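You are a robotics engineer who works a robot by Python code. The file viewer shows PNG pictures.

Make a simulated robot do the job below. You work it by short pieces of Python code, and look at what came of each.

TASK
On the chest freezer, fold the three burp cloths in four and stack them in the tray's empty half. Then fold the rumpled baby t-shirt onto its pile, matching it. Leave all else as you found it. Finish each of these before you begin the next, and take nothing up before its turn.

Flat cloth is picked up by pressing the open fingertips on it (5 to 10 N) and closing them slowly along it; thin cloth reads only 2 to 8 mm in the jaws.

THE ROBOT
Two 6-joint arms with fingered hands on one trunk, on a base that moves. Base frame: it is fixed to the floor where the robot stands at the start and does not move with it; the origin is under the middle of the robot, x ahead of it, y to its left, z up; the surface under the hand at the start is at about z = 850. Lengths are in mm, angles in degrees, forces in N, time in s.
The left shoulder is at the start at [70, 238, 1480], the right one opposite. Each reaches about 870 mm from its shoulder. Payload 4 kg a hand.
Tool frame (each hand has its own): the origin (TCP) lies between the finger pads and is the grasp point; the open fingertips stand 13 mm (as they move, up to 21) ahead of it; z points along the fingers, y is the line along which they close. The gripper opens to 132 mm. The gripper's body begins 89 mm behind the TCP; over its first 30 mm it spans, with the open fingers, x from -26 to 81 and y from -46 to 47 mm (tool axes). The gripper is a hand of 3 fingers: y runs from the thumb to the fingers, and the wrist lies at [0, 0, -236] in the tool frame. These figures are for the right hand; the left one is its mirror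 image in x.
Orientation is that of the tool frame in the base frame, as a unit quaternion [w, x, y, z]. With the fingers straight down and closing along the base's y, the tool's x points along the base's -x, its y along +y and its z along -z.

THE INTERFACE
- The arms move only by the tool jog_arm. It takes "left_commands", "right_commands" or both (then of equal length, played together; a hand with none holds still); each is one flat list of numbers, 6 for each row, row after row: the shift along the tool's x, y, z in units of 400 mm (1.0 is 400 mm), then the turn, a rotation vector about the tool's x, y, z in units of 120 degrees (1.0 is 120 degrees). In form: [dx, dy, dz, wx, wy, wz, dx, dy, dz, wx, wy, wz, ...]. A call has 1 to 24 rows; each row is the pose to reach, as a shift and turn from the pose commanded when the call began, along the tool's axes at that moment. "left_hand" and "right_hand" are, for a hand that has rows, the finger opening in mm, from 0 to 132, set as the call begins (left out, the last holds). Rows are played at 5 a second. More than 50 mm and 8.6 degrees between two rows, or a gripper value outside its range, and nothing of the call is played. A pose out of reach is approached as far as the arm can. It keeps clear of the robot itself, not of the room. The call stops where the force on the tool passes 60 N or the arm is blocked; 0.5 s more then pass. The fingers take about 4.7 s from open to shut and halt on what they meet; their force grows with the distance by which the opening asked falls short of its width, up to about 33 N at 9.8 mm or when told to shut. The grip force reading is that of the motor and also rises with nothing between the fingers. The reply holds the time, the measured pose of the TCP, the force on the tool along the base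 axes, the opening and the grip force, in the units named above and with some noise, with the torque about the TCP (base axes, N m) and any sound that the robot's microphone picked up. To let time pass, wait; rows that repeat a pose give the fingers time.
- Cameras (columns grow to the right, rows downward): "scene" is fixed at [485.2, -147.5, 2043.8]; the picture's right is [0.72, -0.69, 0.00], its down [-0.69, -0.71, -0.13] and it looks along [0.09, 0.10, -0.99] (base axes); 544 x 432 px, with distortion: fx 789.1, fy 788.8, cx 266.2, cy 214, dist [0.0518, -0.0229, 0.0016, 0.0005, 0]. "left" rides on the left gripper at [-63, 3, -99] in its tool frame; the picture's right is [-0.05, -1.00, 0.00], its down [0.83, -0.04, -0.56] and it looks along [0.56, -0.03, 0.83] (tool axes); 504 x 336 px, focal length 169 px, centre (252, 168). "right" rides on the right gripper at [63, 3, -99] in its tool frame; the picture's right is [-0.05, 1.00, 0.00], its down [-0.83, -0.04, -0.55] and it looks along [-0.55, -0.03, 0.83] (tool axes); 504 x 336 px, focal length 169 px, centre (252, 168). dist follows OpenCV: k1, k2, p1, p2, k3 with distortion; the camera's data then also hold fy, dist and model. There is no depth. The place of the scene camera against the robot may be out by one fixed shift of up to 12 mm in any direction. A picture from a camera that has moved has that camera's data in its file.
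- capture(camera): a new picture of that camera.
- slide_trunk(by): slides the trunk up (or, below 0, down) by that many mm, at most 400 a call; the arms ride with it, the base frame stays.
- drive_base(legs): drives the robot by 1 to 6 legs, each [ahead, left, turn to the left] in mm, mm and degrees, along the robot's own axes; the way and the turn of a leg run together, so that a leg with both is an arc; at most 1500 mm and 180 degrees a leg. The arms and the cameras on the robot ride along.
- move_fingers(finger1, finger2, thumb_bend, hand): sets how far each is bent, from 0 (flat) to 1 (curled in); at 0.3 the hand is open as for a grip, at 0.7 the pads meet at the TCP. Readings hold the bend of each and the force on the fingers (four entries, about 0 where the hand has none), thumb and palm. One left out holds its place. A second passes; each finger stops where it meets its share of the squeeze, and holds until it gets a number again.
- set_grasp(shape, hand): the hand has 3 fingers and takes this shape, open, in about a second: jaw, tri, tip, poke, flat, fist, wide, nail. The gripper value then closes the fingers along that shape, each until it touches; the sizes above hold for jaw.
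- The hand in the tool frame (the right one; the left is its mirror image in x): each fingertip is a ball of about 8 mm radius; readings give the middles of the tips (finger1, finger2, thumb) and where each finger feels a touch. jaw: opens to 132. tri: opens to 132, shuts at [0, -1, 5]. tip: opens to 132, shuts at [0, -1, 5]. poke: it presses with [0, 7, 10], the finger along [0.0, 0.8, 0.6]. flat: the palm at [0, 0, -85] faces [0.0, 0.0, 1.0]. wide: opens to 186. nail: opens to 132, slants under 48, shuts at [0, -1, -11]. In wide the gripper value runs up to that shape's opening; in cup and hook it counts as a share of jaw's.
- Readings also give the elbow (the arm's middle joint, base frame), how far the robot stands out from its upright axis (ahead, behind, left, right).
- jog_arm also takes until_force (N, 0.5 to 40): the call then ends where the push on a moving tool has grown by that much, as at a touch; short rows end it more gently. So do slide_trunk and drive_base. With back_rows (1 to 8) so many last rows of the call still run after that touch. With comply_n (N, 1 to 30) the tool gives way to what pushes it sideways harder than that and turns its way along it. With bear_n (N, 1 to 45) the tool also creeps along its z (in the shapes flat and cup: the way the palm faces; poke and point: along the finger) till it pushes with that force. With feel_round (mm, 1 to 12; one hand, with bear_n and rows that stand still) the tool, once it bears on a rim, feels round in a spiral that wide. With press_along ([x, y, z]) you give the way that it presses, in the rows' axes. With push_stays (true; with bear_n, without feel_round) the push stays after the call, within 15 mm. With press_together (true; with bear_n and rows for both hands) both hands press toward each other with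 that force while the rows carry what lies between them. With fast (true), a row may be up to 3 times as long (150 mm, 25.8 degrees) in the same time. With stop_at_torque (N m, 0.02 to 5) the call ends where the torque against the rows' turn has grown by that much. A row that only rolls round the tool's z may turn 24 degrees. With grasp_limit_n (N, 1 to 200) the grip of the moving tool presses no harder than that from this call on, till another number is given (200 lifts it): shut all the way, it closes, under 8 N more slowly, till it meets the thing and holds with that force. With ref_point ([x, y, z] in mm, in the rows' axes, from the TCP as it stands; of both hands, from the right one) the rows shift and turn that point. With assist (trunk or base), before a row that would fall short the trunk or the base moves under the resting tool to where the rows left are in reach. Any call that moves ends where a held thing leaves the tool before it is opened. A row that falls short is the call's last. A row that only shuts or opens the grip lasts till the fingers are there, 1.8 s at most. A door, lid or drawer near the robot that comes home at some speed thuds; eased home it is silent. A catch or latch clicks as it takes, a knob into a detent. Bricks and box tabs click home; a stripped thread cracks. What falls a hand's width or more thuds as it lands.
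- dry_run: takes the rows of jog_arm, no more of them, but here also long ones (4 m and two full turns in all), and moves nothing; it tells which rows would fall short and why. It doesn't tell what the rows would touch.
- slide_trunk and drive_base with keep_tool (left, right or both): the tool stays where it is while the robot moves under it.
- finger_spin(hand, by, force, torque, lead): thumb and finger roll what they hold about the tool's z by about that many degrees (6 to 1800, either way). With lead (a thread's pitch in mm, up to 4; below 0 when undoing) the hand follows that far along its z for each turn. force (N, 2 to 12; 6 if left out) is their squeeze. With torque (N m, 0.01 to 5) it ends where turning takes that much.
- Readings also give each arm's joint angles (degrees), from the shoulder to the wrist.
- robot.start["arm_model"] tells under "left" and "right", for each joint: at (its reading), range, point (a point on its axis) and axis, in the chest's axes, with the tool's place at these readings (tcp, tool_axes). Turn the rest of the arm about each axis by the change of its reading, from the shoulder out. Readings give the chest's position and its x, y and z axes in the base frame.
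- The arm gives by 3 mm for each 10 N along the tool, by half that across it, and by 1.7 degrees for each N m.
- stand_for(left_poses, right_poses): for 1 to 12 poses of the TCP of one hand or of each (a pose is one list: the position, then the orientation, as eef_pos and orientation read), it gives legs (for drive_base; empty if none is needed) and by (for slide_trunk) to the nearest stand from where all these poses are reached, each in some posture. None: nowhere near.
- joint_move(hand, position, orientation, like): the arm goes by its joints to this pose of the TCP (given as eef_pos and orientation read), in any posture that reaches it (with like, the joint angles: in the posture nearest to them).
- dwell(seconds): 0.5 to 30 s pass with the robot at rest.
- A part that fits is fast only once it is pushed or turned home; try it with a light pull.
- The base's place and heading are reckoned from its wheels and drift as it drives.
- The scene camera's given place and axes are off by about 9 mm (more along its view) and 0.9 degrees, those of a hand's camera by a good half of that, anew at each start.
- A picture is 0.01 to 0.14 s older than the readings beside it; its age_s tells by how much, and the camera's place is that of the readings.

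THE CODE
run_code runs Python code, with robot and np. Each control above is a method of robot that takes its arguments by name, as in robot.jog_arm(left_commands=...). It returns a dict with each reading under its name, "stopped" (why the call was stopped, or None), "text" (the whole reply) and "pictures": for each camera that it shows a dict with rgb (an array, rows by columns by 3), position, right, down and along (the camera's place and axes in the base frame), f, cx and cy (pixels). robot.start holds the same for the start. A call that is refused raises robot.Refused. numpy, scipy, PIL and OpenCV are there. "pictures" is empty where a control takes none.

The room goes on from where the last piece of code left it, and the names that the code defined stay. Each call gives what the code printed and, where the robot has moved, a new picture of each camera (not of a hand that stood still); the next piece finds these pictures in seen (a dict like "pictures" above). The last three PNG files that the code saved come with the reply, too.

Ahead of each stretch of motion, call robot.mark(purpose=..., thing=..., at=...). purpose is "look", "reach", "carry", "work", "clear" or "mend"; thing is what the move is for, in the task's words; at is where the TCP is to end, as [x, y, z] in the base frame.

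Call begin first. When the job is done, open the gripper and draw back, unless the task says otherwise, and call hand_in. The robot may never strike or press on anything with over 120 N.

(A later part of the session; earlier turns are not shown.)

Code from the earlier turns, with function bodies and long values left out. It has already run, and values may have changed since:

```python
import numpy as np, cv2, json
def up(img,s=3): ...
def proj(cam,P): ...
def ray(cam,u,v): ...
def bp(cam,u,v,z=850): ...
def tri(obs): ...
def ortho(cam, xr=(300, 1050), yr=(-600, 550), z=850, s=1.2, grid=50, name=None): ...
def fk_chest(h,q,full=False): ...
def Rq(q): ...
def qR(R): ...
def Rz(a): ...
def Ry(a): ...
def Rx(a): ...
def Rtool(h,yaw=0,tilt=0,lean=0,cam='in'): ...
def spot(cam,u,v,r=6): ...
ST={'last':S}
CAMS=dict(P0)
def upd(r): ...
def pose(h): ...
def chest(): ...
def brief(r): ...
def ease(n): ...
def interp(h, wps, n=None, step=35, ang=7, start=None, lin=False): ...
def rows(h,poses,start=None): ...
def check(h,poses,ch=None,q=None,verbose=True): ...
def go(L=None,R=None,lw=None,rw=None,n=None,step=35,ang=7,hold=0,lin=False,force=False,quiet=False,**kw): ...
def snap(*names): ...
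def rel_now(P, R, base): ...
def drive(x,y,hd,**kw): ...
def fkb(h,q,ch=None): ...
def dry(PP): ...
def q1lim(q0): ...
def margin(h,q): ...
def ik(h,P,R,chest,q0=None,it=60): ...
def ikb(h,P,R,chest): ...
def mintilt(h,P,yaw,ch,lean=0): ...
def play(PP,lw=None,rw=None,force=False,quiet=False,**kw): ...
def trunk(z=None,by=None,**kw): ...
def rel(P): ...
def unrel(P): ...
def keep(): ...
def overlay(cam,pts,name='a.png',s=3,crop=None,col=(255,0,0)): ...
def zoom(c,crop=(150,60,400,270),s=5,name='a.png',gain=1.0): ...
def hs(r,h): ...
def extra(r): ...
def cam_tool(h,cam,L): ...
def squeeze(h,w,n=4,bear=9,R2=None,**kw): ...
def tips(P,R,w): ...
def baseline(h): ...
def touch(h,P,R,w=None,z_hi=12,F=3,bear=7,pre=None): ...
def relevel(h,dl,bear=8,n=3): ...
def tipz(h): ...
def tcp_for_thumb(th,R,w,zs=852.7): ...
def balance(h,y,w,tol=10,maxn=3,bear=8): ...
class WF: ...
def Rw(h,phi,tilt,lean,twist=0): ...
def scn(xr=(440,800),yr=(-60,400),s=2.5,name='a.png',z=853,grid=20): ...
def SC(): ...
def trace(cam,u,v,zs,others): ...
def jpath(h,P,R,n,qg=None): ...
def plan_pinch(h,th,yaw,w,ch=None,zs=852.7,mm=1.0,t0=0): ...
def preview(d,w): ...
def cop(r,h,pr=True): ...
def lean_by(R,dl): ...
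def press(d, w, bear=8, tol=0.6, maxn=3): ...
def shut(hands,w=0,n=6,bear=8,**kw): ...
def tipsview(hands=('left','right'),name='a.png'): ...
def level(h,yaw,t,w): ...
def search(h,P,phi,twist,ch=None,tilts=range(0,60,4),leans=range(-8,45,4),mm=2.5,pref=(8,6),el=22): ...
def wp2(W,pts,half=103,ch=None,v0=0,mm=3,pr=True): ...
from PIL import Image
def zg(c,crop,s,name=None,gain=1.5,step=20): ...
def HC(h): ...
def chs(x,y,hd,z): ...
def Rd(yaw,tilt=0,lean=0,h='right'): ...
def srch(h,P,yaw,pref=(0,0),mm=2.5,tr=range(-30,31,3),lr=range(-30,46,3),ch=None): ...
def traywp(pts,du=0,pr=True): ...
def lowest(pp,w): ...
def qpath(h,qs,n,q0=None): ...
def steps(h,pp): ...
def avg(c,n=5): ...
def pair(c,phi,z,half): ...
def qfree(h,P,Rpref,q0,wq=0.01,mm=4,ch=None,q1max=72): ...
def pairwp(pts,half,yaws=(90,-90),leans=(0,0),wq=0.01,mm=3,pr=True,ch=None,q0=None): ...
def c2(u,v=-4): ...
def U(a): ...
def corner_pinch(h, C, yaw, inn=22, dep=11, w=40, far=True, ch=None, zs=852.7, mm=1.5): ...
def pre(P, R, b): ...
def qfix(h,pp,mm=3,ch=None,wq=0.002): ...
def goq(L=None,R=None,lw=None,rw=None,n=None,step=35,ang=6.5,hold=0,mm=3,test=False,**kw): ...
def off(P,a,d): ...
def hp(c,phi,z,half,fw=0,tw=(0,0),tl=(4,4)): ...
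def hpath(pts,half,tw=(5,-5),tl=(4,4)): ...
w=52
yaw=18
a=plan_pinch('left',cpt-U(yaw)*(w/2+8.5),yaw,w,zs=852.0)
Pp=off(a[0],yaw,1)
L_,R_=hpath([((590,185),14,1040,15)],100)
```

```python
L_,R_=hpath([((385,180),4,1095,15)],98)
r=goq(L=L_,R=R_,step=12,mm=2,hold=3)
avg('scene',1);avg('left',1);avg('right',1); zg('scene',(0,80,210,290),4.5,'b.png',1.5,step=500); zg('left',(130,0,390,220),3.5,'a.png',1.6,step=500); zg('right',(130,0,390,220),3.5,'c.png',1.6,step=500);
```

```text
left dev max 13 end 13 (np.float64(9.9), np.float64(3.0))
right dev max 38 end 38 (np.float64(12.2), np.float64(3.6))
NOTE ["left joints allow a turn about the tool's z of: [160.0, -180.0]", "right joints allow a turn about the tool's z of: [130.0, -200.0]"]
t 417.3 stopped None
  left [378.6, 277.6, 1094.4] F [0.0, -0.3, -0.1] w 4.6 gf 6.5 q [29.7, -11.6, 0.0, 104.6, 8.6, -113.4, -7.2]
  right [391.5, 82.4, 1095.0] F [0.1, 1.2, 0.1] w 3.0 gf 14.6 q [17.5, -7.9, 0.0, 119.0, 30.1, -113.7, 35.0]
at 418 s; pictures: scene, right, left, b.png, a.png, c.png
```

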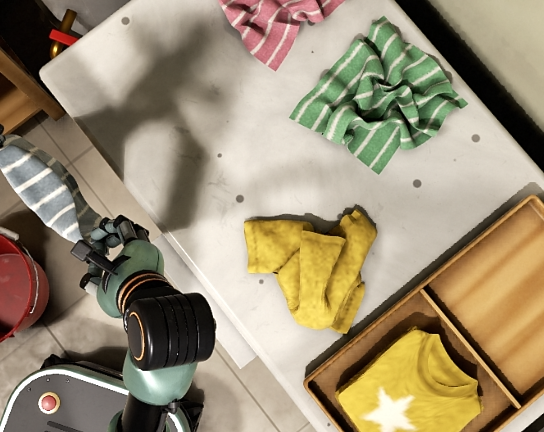

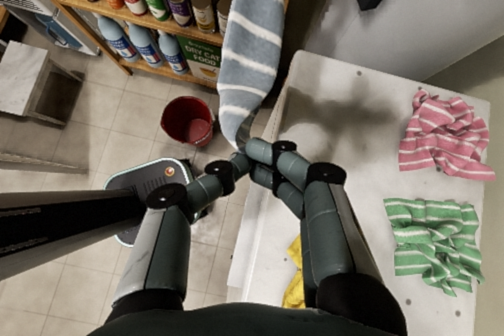

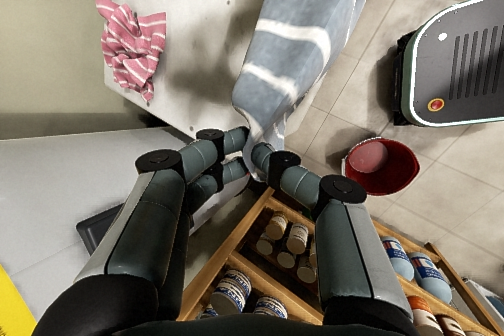

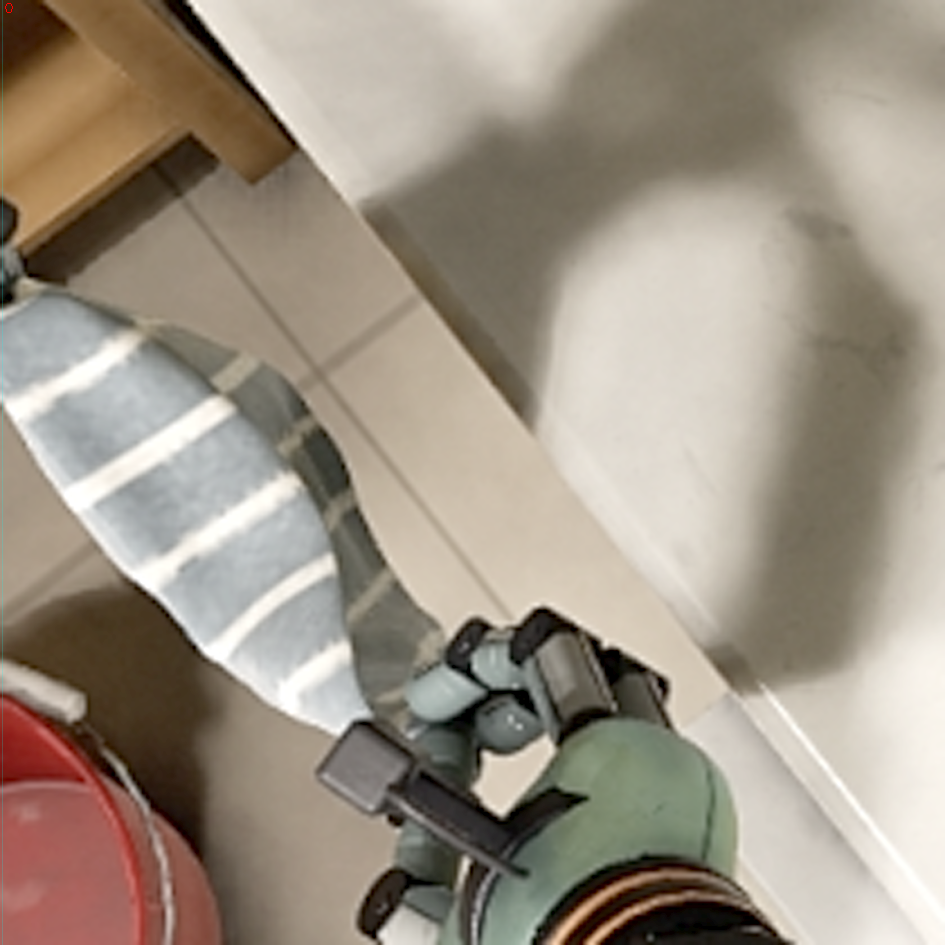

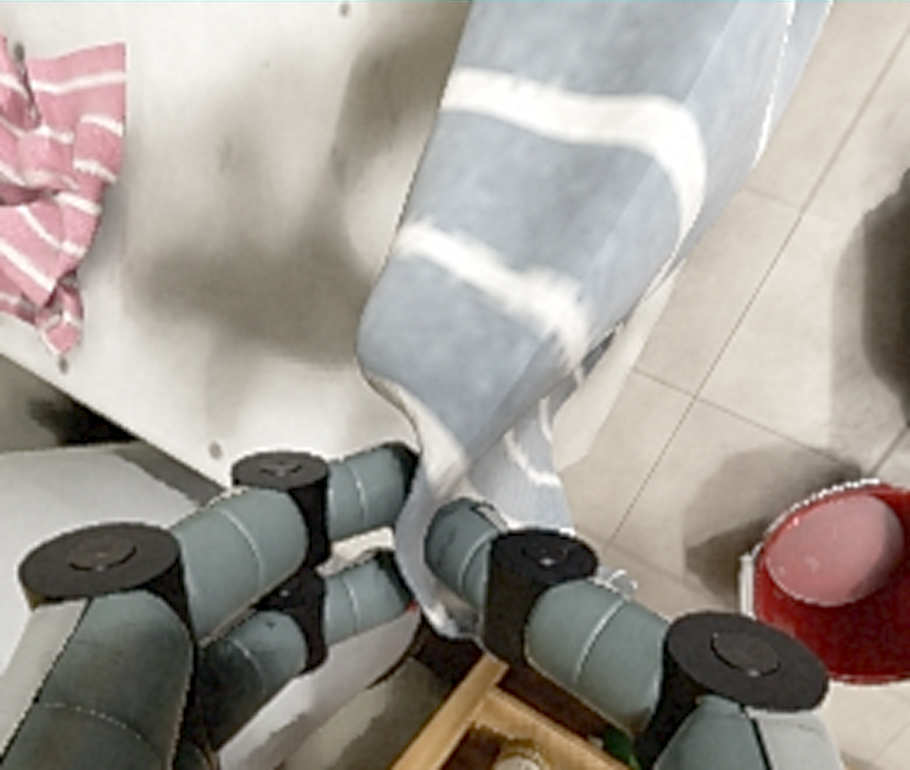

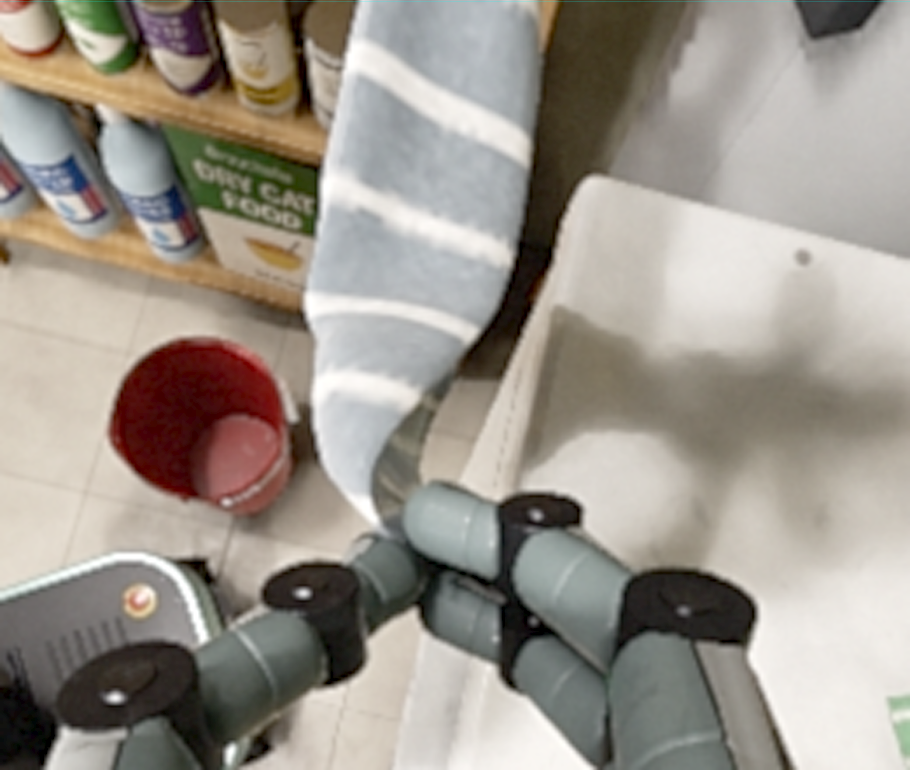

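```python
import inspect
avg('scene',4);avg('left',3);avg('right',3)
Image.fromarray(up(CAMS['scene']['rgb'],2)).save('a.png')
Image.fromarray(np.hstack([up(CAMS['left']['rgb'],2),up(CAMS['right']['rgb'],2)])).save('b.png')
print({k:v for k,v in ST['last'].items() if k not in('text','pictures')})
```

```text
{'stopped': None, 'time_s': 417.3, 'left_eef_pos': [378.6, 277.6, 1094.4], 'left_orientation': [0.222, 0.618, 0.749, 0.084], 'left_ft_force': [0.0, -0.3, -0.1], 'left_torque': [0.04, 0.03, 0.01], 'left_gripper_width': 4.6, 'left_gripper_force': 6.5, 'left_shape': 'jaw', 'left_bend': [0.7, 0.7, 0.7], 'left_finger forces': [0.0, 0.0, 0.1, 0.0, 0.0, 0.1], 'left_fingertips': [[-11.0, 8.1, 4.6], [11.2, 9.8, 4.5], [-0.3, -7.1, 2.9]], 'left_joint angles': [29.7, -11.6, 0.0, 104.6, 8.6, -113.4, -7.2], 'left_elbow': [56.0, 190.0, 1108.0], 'right_eef_pos': [391.5, 82.4, 1095.0], 'right_orientation': [-0.223, 0.598, 0.726, 0.255], 'right_ft_force': [0.1, 1.2, 0.1], 'right_torque': [-0.18, 0.01, 0.04], 'right_gripper_width': 3.0, 'right_gripper_force': 14.6, 'right_shape': 'jaw', 'right_bend': [0.71, 0.71, 0.69], 'right_finger forces': [0.0, 0.0, 0.1, 0.0, 0.1, 0.0], 'right_fingertips': [[11.6, 5.7, 4.1], [-11.6, 6.4, 3.4], [0.0, -7.3, 1.5]], 'right_joint angles': [17.5, -7.9, 0.0, 119.0, 30.1, -113.7, 35.0], 'right_elbow': [171.0, -162.9, 1072.0], 'trunk travel left (down, up)': [-811.0, 129.0], 'robot x, y, heading': [-89.9, -78.9, 26.7], 'stands out': [620.0, 270.0, 300.0, 300.0], 'chest position': [-85.7, -77.0, 1365.2], 'chest axes': [[0.8909, 0.4542, -0.0028], [-0.4542, 0.8909, 0.0002], [0.0026, 0.001, 1.0]], 'arm_model': {'left': {'at': [28.72, -3.76, 0.0, 85.76, -3.63, -114.37, 90.31], 'range': [[-66.0, 170.0], [-23.0, 147.0], [0.0, 0.0], [2.0, 144.0], [-164.0, 164.0],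 [-115.0, 115.0], [-172.0, 172.0]], 'point': [[65.9, 167.8, 0.6], [65.9, 237.6, 0.6], [112.2, 231.3, -83.4], [246.6, 216.6, -265.0], [350.8, 214.2, -250.0], [545.7, 213.1, -160.6], [546.0, 213.2, -215.6]], 'axis': [[0.0, -1.0, 0.0], [0.8756, 0.0, 0.483], [0.0, 0.0, 0.0], [-0.0317, -0.9979, 0.0574], [-0.9088, 0.0049, -0.4171], [-0.0052, -1.0, -0.0002], [-0.0049, -0.0002, 1.0]], 'slides': [False, False, False, False, False, False, False], 'tcp': [546.9, 213.2, -396.9], 'tool_axes': [[-1.0, -0.0002, -0.0049], [-0.0002, 1.0, 0.0002], [0.0049, 0.0002, -1.0]]}, 'right': {'at': [18.57, -4.72, 0.0, 88.06, -4.66, -106.51, -89.85], 'range': [[-66.0, 170.0], [-23.0, 147.0], [0.0, 0.0], [2.0, 144.0], [-164.0, 164.0], [-115.0, 115.0], [-172.0, 172.0]], 'point': [[65.9, -167.9, 0.6], [65.9, -237.7, 0.6], [96.7, -229.8, -90.1], [196.8, -211.3, -292.3], [302.1, -208.6, -291.7], [507.4, -208.0, -229.6], [507.7, -207.9, -284.6]], 'axis': [[0.0, -1.0, 0.0], [-0.947, 0.0, -0.3212], [0.0, 0.0, 0.0], [0.0265, -0.9966, -0.078], [0.9573, 0.0028, 0.2891], [0.003, -1.0, -0.0003], [0.0051, 0.0003, -1.0]], 'slides': [False, False, False, False, False, False, False], 'tcp': [508.6, -207.9, -466.0], 'tool_axes': [[-1.0, -0.0003, -0.0051], [-0.0003, 1.0, 0.0003], [0.0051, 0.0003, -1.0]]}}, 'right hand out of reach, approached as far as the arm can': "row 9 (row 9: the arm would meet the robot's body; short by 15.0 mm and 7.0 degrees)", "left joints allow a turn about the tool's z of": [160.0, -180.0], "right joints allow a turn about the tool's z of": [130.0, -200.0], 'right_touch': [None, [-16.1, 6.2, 11.2], None], 'stopped in row 9 (right hand)': 'the held thing left the tool; the commanded pose is now the measured one', 'left_mean force': [-0.19, -0.28, -0.14], 'right_mean force': [0.02, 1.09, 0.32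], 'stopped in row 11 (right hand)': "the force on the tool changed by as much as was asked; the commanded pose now lies on the row's line, as far along as the tool got", 'stopped in row 6 (right hand)': "the force on the tool changed by as much as was asked; the commanded pose now lies on the row's line, as far along as the tool got", 'stopped in row 2 (right hand)': 'the held thing left the tool; the commanded pose is now the measured one', 'stopped in row 5 (left hand)': "the force on the tool changed by as much as was asked; the commanded pose now lies on the row's line, as far along as the tool got", 'stopped in row 4 (left hand)': "the force on the tool changed by as much as was asked; the commanded pose now lies on the row's line, as far along as the tool got", 'left_touch': [None, [16.1, 7.3, 11.8], None], 'stopped in row 4 (right hand)': 'the held thing left the tool; the commanded pose is now the measured one', 'left hand out of reach, approached as far as the arm can': 'row 2 (row 2: the arm is stretched; short by 0.0 mm and 0.0 degrees)'}
at 421 s; pictures: a.png
```

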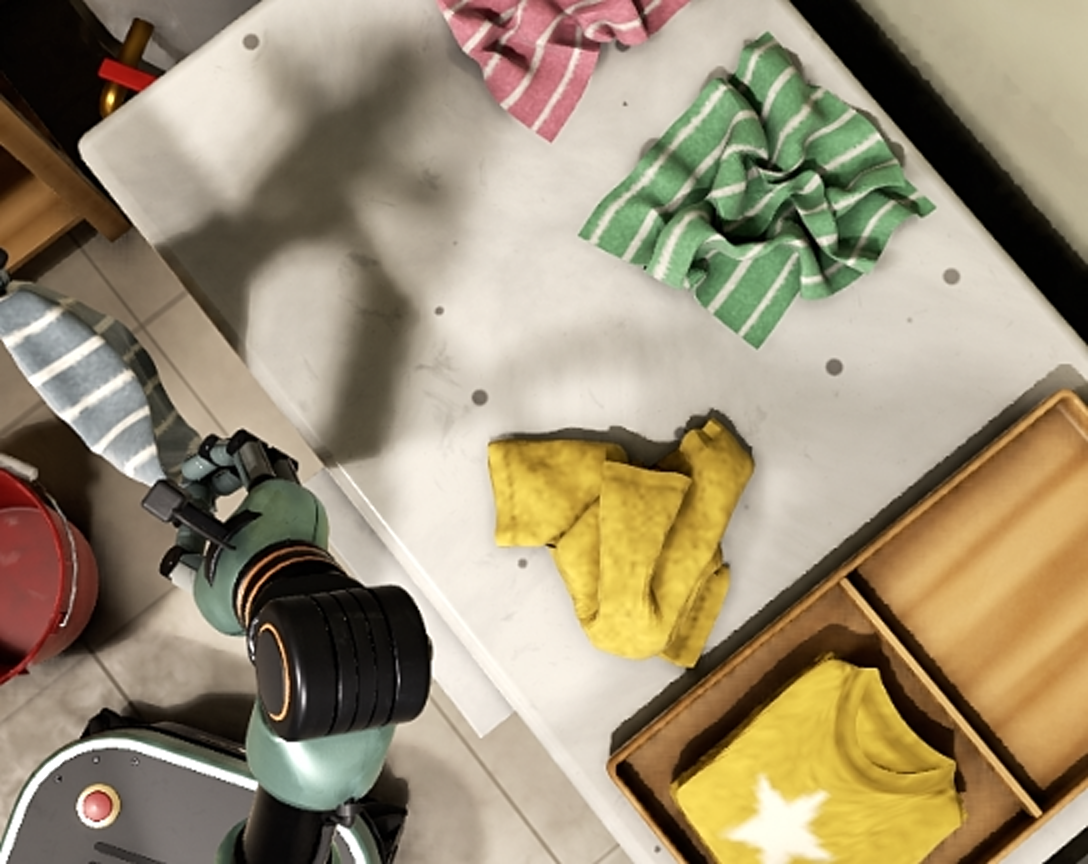

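```python
import os
print(os.getcwd(), os.listdir('.'))
Image.fromarray(np.hstack([up(CAMS['left']['rgb'],2),up(CAMS['right']['rgb'],2)])).save('a.png')
```

```text
/workdir/runs/start0 ['now.json', '.link', 'o_scene.png', '.new', 'right_0.png', 'a.png', '.mark', 'o_left.png', 'c.png', 'scene_0.png', 'left_0.png', '.shown', 'printed.txt', 'pics', 'o_right.png', 'b.png']
at 421 s; pictures: none, as the robot has not moved
```

View /workdir/runs/start0/a.png

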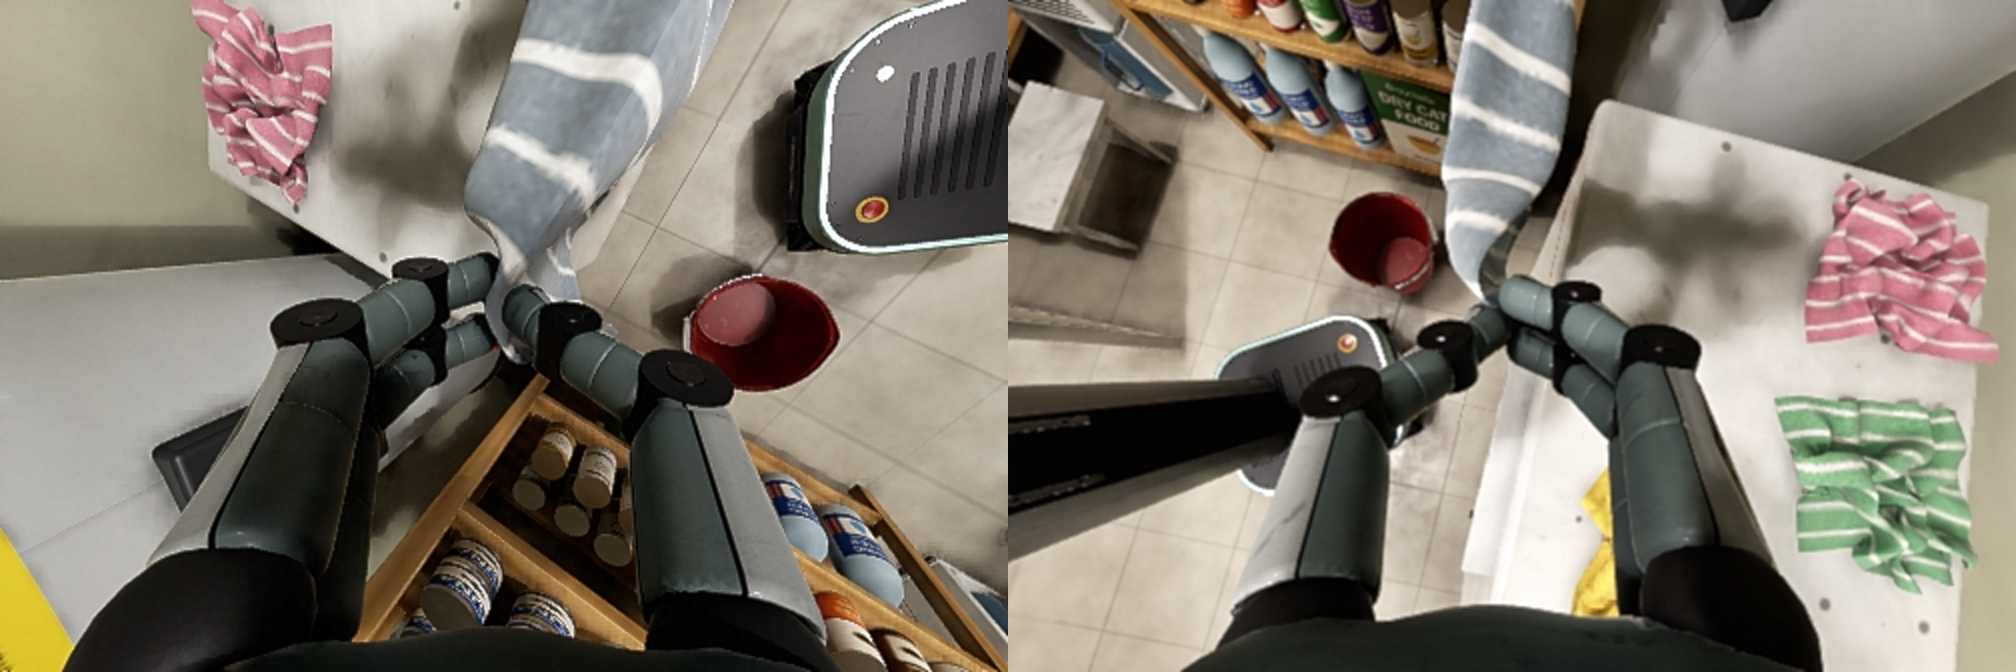

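```python
robot.mark(purpose='work',thing='blue burp cloth: draw it flat over the lid edge',at=[565,185,1040])
L,R=hpath([((385,180),4,1040,15)],98)
r=goq(L,R,step=25)
r=drive(90,-74,27)
avg('scene',3);snap('left','right')
scn(xr=(380,800),yr=(-20,400),s=2.2)
```

```text
left dev max 8 end 8 (np.float64(9.7), np.float64(2.0))
right dev max 37 end 37 (np.float64(9.8), np.float64(2.2))
NOTE ["left joints allow a turn about the tool's z of: [160.0, -180.0]", "right joints allow a turn about the tool's z of: [130.0, -210.0]"]
t 423.0 stopped None
  left [377.5, 277.6, 1040.3] F [-0.4, -0.6, 0.3] w 4.6 gf 6.8 q [30.4, -10.6, 0.0, 94.1, 8.3, -112.6, -11.1]
  right [392.4, 81.8, 1039.5] F [0.1, 1.0, 0.6] w 3.0 gf 14.6 q [16.8, -6.6, 0.0, 109.6, 30.4, -112.1, 38.7]
t 425.3 stopped None
  left [555.5, 288.5, 1040.1] F [-0.5, -0.2, 0.1] w 4.6 gf 6.7 q [30.4, -10.6, 0.0, 94.2, 8.3, -112.6, -11.1]
  right [571.3, 92.7, 1039.8] F [0.0, 0.9, 0.4] w 3.0 gf 15.7 q [17.0, -6.5, 0.0, 109.4, 30.8, -112.3, 39.1]
[85.6, -72.2, 27.3] [94.5, -69.0, 1365.2]
at 426 s; pictures: scene, right, left, a.png
```

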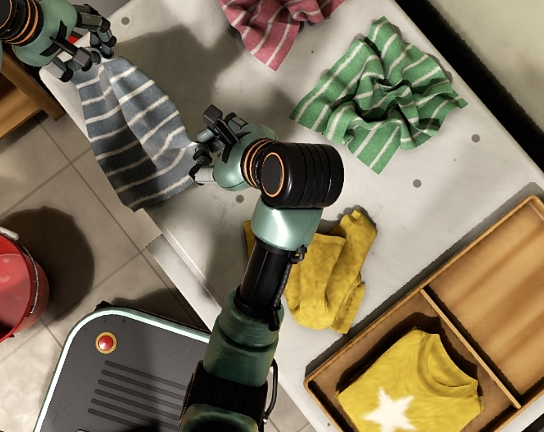

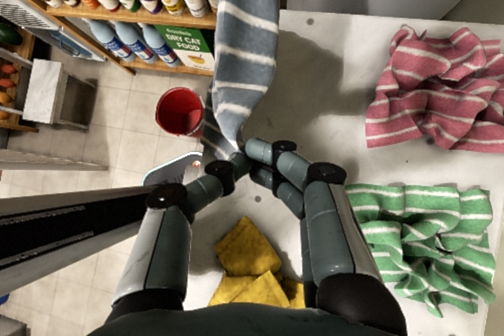

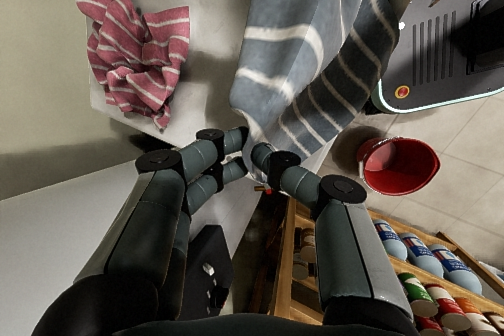

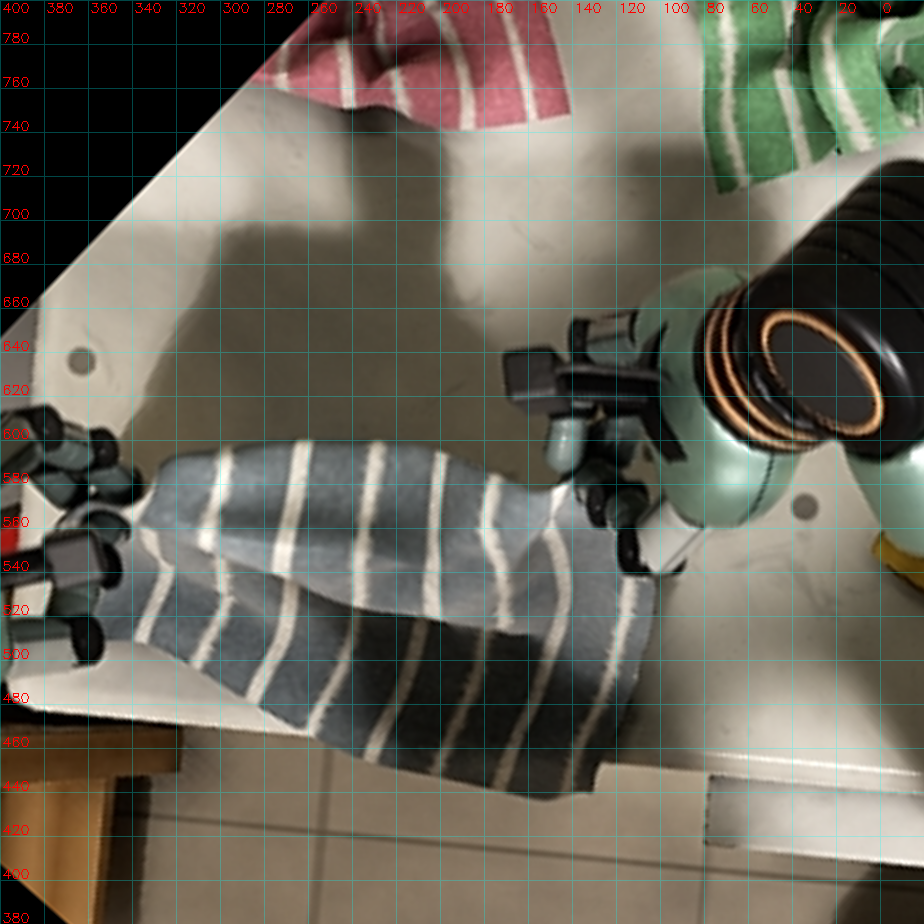

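```python
avg('scene',6);avg('left',4);avg('right',4)
a=zg(CAMS['scene'],(40,20,230,230),4.5,None,1.8)
Image.fromarray(a).save('a.png')
b=zg(CAMS['left'],(220,0,420,190),4.5,None,1.9)
Image.fromarray(b).save('c.png')
for h in('left','right'): print(pose(h)[1].round(2))
```

```text
[[-0.1   0.95  0.3 ]
 [ 0.97  0.16 -0.19]
 [-0.23  0.27 -0.94]]
[[-0.05  0.99 -0.13]
 [ 0.81  0.11  0.57]
 [ 0.58 -0.08 -0.81]]
at 426 s; pictures: a.png, c.png
```

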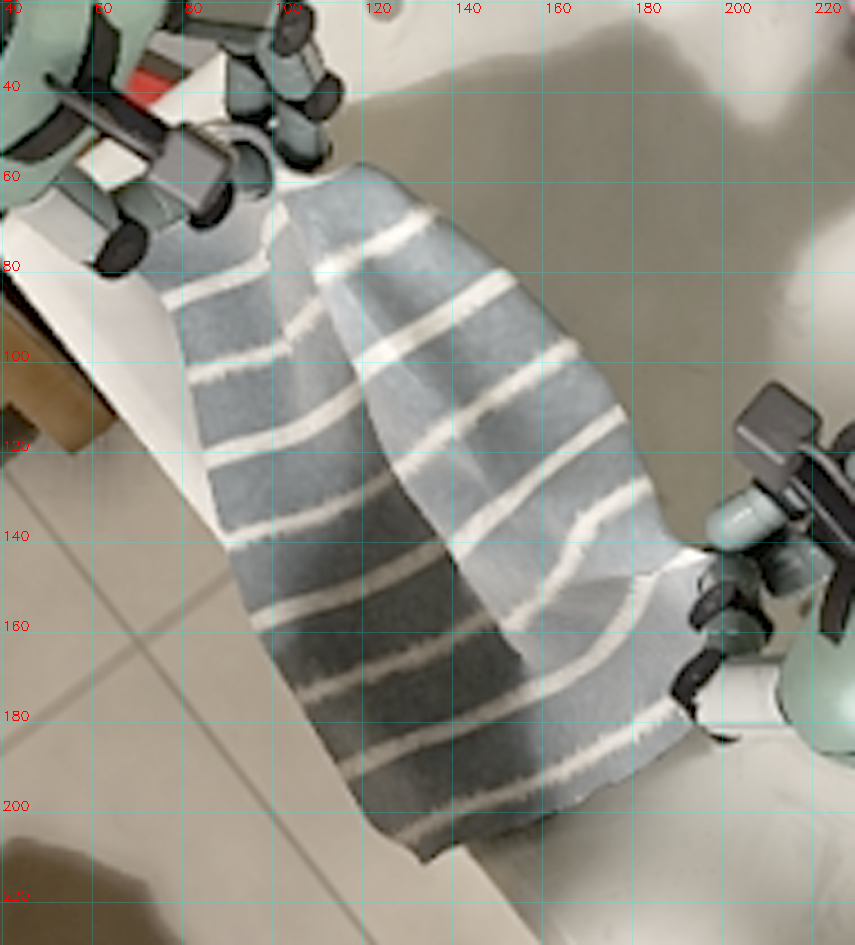

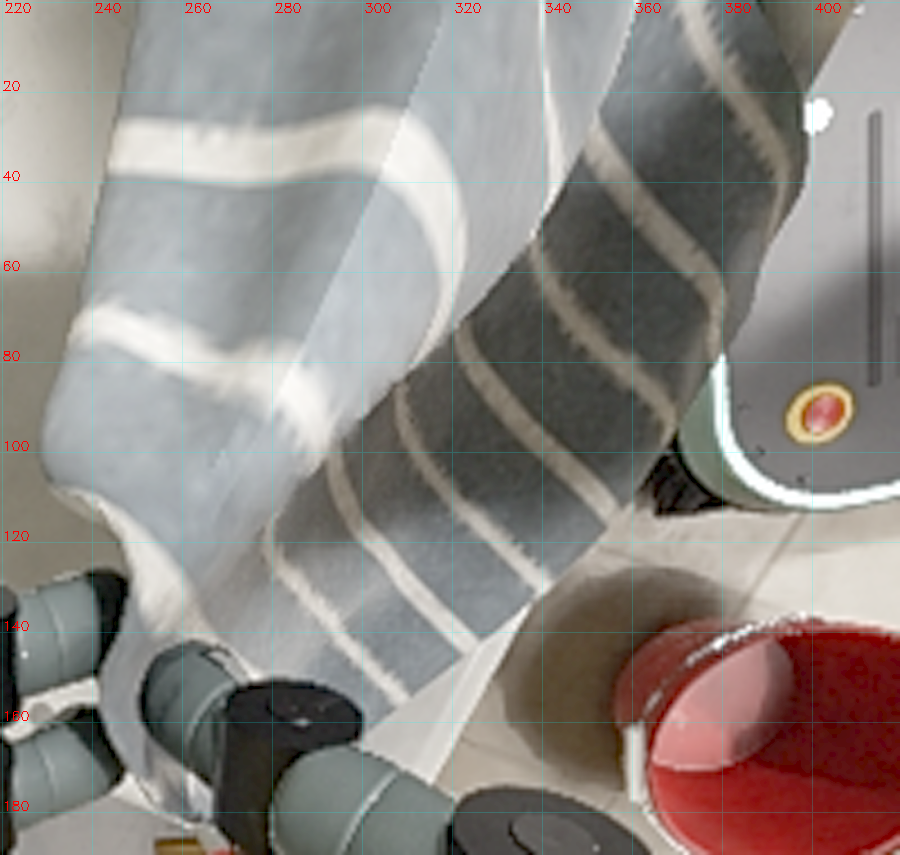

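```python
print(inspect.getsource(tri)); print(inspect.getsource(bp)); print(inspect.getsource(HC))
S=SC();Lc=HC('left')
for s,l in [((76,86),(309,156)),((81,103),(325,143)),((85,122),(340,130)),((90,140),(356,115)),((96,158),(369,96)),((99,78),(279,120)),((103,95),(293,100)),((111,80),(290,95)),((135,67),(237,75)),((153,81),(244,33))]:
    print(s,l,bp(S,s[0],s[1],853).round() if False else '',tri(S,s,Lc,l) if True else '')
```

```text
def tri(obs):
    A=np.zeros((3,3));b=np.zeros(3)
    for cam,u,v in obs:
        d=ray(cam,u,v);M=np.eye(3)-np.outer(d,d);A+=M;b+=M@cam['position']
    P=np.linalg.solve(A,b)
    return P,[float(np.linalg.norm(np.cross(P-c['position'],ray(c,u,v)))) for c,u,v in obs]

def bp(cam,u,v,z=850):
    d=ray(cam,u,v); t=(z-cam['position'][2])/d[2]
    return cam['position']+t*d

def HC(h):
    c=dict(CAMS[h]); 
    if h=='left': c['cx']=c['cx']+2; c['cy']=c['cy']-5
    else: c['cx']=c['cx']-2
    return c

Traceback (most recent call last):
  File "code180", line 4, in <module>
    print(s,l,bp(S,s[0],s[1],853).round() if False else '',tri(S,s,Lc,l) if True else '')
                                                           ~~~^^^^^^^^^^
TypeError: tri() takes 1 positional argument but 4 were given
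at 426 s; pictures: none, as the robot has not moved
```

```python
for s,l in [((76,86),(309,156)),((81,103),(325,143)),((85,122),(340,130)),((90,140),(356,115)),((96,158),(369,96)),((99,78),(279,120)),((103,95),(293,100)),((111,80),(290,95)),((135,67),(237,75)),((153,81),(244,33))]:
    P,e=tri([(S,*s),(Lc,*l)]); print(s,l,P.round(),np.round(e,1),bp(S,*s,853).round(),bp(Lc,*l,853).round())
```

```text
(76, 86) (309, 156) [507. 304. 938.] [0.6 0.6] [509. 338. 853.] [496. 326. 853.]
(81, 103) (325, 143) [494. 284. 932.] [0.6 0.6] [497. 312. 853.] [479. 298. 853.]
(85, 122) (340, 130) [480. 267. 911.] [1. 1.] [481. 286. 853.] [465. 272. 853.]
(90, 140) (356, 115) [466. 245. 900.] [1.2 1.2] [467. 260. 853.] [452. 245. 853.]
(96, 158) (369, 96) [456. 221. 888.] [1. 1.] [455. 232. 853.] [446. 217. 853.]
(99, 78) (279, 120) [ 540.  261. 1020.] [6.8 6.8] [544. 323. 853.] [563. 280. 853.]
(103, 95) (293, 100) [ 532.  246. 1000.] [9.8 9.8] [530. 298. 853.] [549. 245. 853.]
(111, 80) (290, 95) [ 543.  244. 1028.] [0.4 0.4] [555. 307. 853.] [556. 239. 853.]
(135, 67) (237, 75) [ 580.  237. 1025.] [2.7 2.7] [596. 297. 853.] [649. 227. 853.]
(153, 81) (244, 33) [ 585.  210. 1012.] [2.1 2.1] [601. 261. 853.] [649. 168. 853.]
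at 426 s; pictures: none, as the robot has not moved
```

```python
for s,l in [((276,70),(189,7)),((125,20),(191,133))]:
    print(bp(S,*s,853).round(),bp(Lc,*l,853).round())
for P in [(470,260,851),(477,340,851),(460,180,851)]: print(proj(S,np.array(P,float)).round(),proj(Lc,np.array(P,float)).round())
print(Lc['position'].round())
b=zg(CAMS['right'],(160,0,320,200),4.5,None,1.9)
Image.fromarray(b).save('a.png')
```

```text
[751. 141. 853.] [746. 147. 853.]
[636. 364. 853.] [726. 347. 853.]
[ 91. 139.] [340. 122.]
[60. 99.] [317. 166.]
[122. 180.] [370.  66.]
[ 535.  247. 1148.]
at 426 s; pictures: a.png
```

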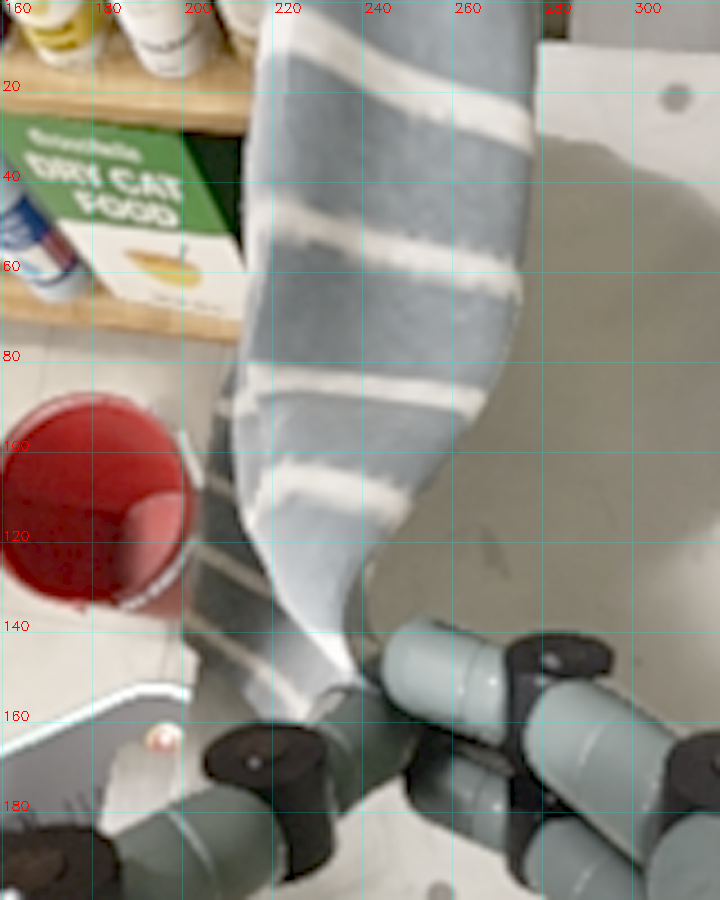

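```python
L,R=hpath([((620,181),4,1022,15),((675,171),4,985,20)],98)
PP=goq(L,R,step=22,test=True)
for h in PP:
    print(h)
    for p,r_ in PP[h]: print(p.round(),r_[:,2].round(2),r_[:,1].round(2))
print(dry(PP)['text'][:600])
```

```text
left dev max 9 end 9 (np.float64(15.6), np.float64(1.4))
right dev max 23 end 15 (np.float64(20.1), np.float64(4.9))
left
[ 564.  287. 1039.] [ 0.29 -0.2  -0.94] [0.95 0.16 0.26]
[ 575.  285. 1036.] [ 0.28 -0.21 -0.94] [0.96 0.16 0.25]
[ 588.  283. 1032.] [ 0.26 -0.21 -0.94] [0.96 0.15 0.24]
[ 602.  281. 1027.] [ 0.24 -0.21 -0.95] [0.97 0.15 0.21]
[ 616.  278. 1021.] [ 0.22 -0.21 -0.95] [0.97 0.15 0.19]
[ 629.  276. 1014.] [ 0.23 -0.2  -0.95] [0.97 0.14 0.21]
[ 642.  274. 1006.] [ 0.25 -0.2  -0.95] [0.96 0.14 0.22]
[653. 272. 998.] [ 0.26 -0.19 -0.95] [0.96 0.14 0.23]
[662. 270. 991.] [ 0.27 -0.19 -0.94] [0.96 0.14 0.25]
[668. 269. 985.] [ 0.28 -0.18 -0.94] [0.96 0.14 0.25]
right
[ 574.   92. 1040.] [-0.12  0.56 -0.82] [ 0.99  0.1  -0.07]
[ 579.   91. 1039.] [-0.1   0.55 -0.83] [ 0.99  0.1  -0.06]
[ 587.   90. 1037.] [-0.09  0.53 -0.84] [ 1.    0.08 -0.05]
[ 597.   88. 1033.] [-0.07  0.5  -0.86] [ 1.    0.08 -0.04]
[ 610.   86. 1029.] [-0.05  0.46 -0.88] [ 1.    0.06 -0.02]
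[ 624.   84. 1023.] [-0.02  0.41 -0.91] [ 1.    0.04 -0.01]
[ 638.   81. 1016.] [-0.    0.34 -0.94] [1.   0.05 0.01]
[ 655.   78. 1005.] [ 0.02  0.28 -0.96] [1.   0.03 0.03]
[670.  75. 994.] [ 0.08  0.26 -0.96] [1.   0.02 0.09]
[682.  73. 985.] [ 0.12  0.24 -0.96] [0.99 0.01 0.13]
every row is in reach
left fingertips at the last pose, as now bent (base frame): [[678.0, 257.0, 985.0], [677.0, 281.0, 981.0], [662.0, 267.0, 980.0]]
right fingertips at the last pose, as now bent (base frame): [[687.0, 86.0, 985.0], [690.0, 63.0, 979.0], [675.0, 74.0, 982.0]]
at 426 s; pictures: scene
```

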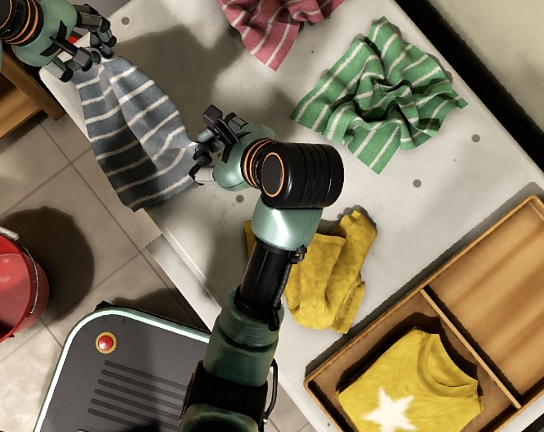

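```python
robot.mark(purpose='work',thing='blue burp cloth: draw it flat onto the lid',at=[675,171,985])
r=play(PP)
avg('scene',4);avg('left',2);avg('right',2)
scn(xr=(400,800),yr=(0,400),s=2.4)
```

```text
NOTE ["left joints allow a turn about the tool's z of: [160.0, -180.0]", "right joints allow a turn about the tool's z of: [140.0, -200.0]"]
t 428.3 stopped None
  left [668.5, 268.0, 985.2] F [-0.2, -0.4, 0.3] w 4.6 gf 6.8 q [46.7, -14.6, 0.0, 54.4, 5.1, -89.5, -10.6]
  right [681.9, 72.8, 984.9] F [-0.2, 0.5, -0.1] w 3.0 gf 15.1 q [27.1, -9.3, 0.0, 89.9, 0.0, -103.8, 28.8]
at 428 s; pictures: scene, right, left, a.png
```

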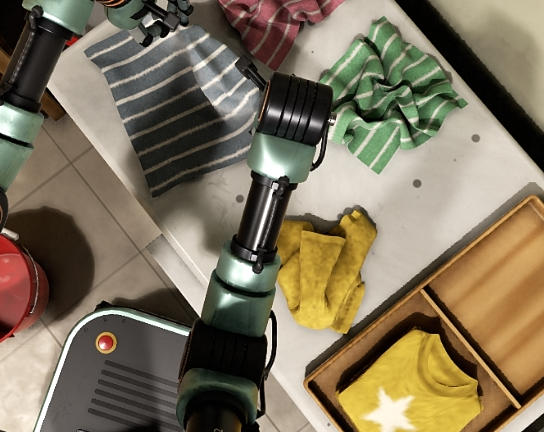

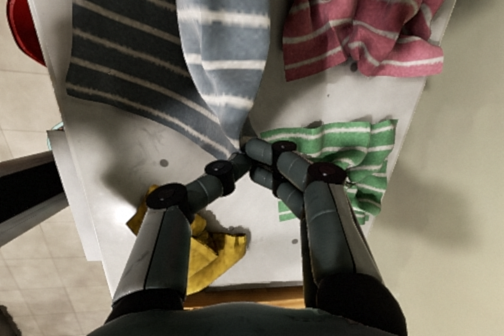

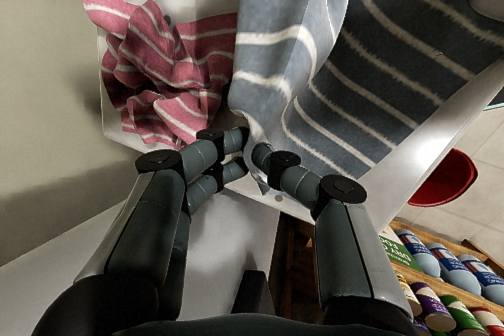

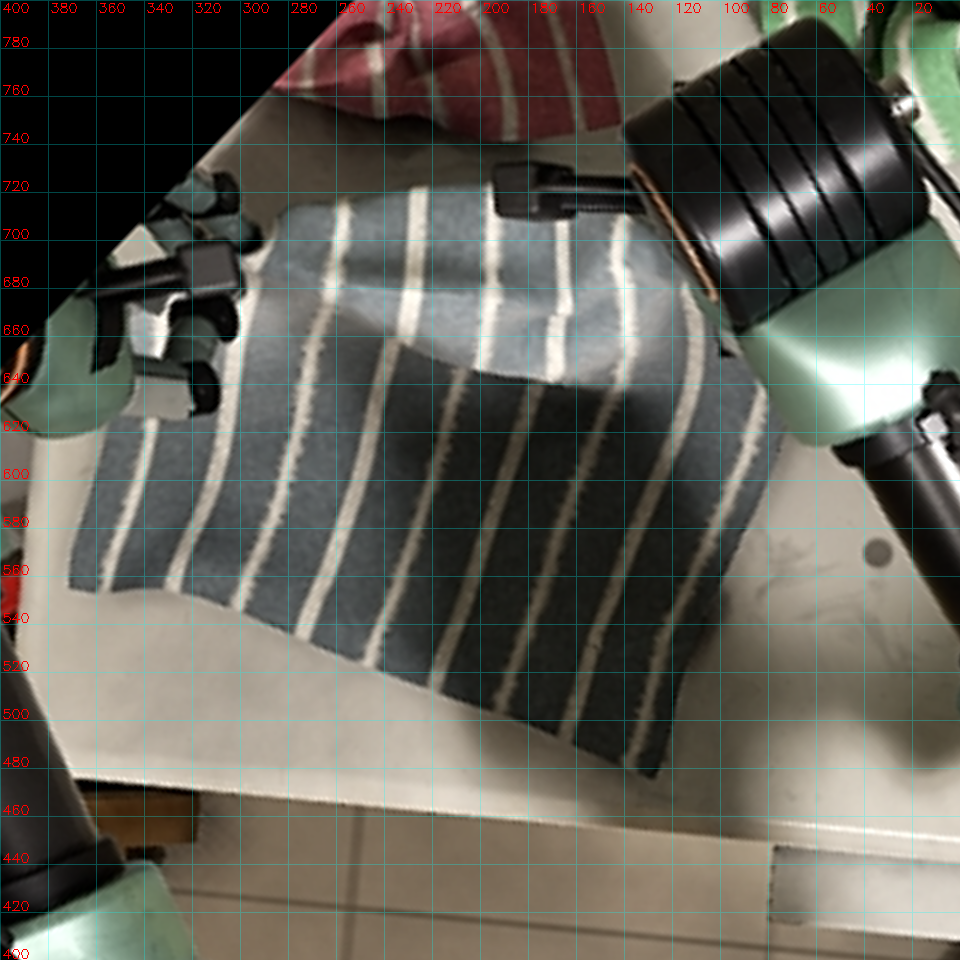

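```python
avg('scene',6);avg('left',4);avg('right',4)
a=zg(CAMS['scene'],(70,0,280,210),4.5,None,1.9)
Image.fromarray(a).save('a.png')
b=zg(CAMS['left'],(210,0,504,230),3.5,None,2.0)
Image.fromarray(b).save('b.png')
b=zg(CAMS['right'],(50,0,300,200),4,None,2.0)
Image.fromarray(b).save('c.png')
```

```text
at 428 s; pictures: a.png, b.png, c.png
```

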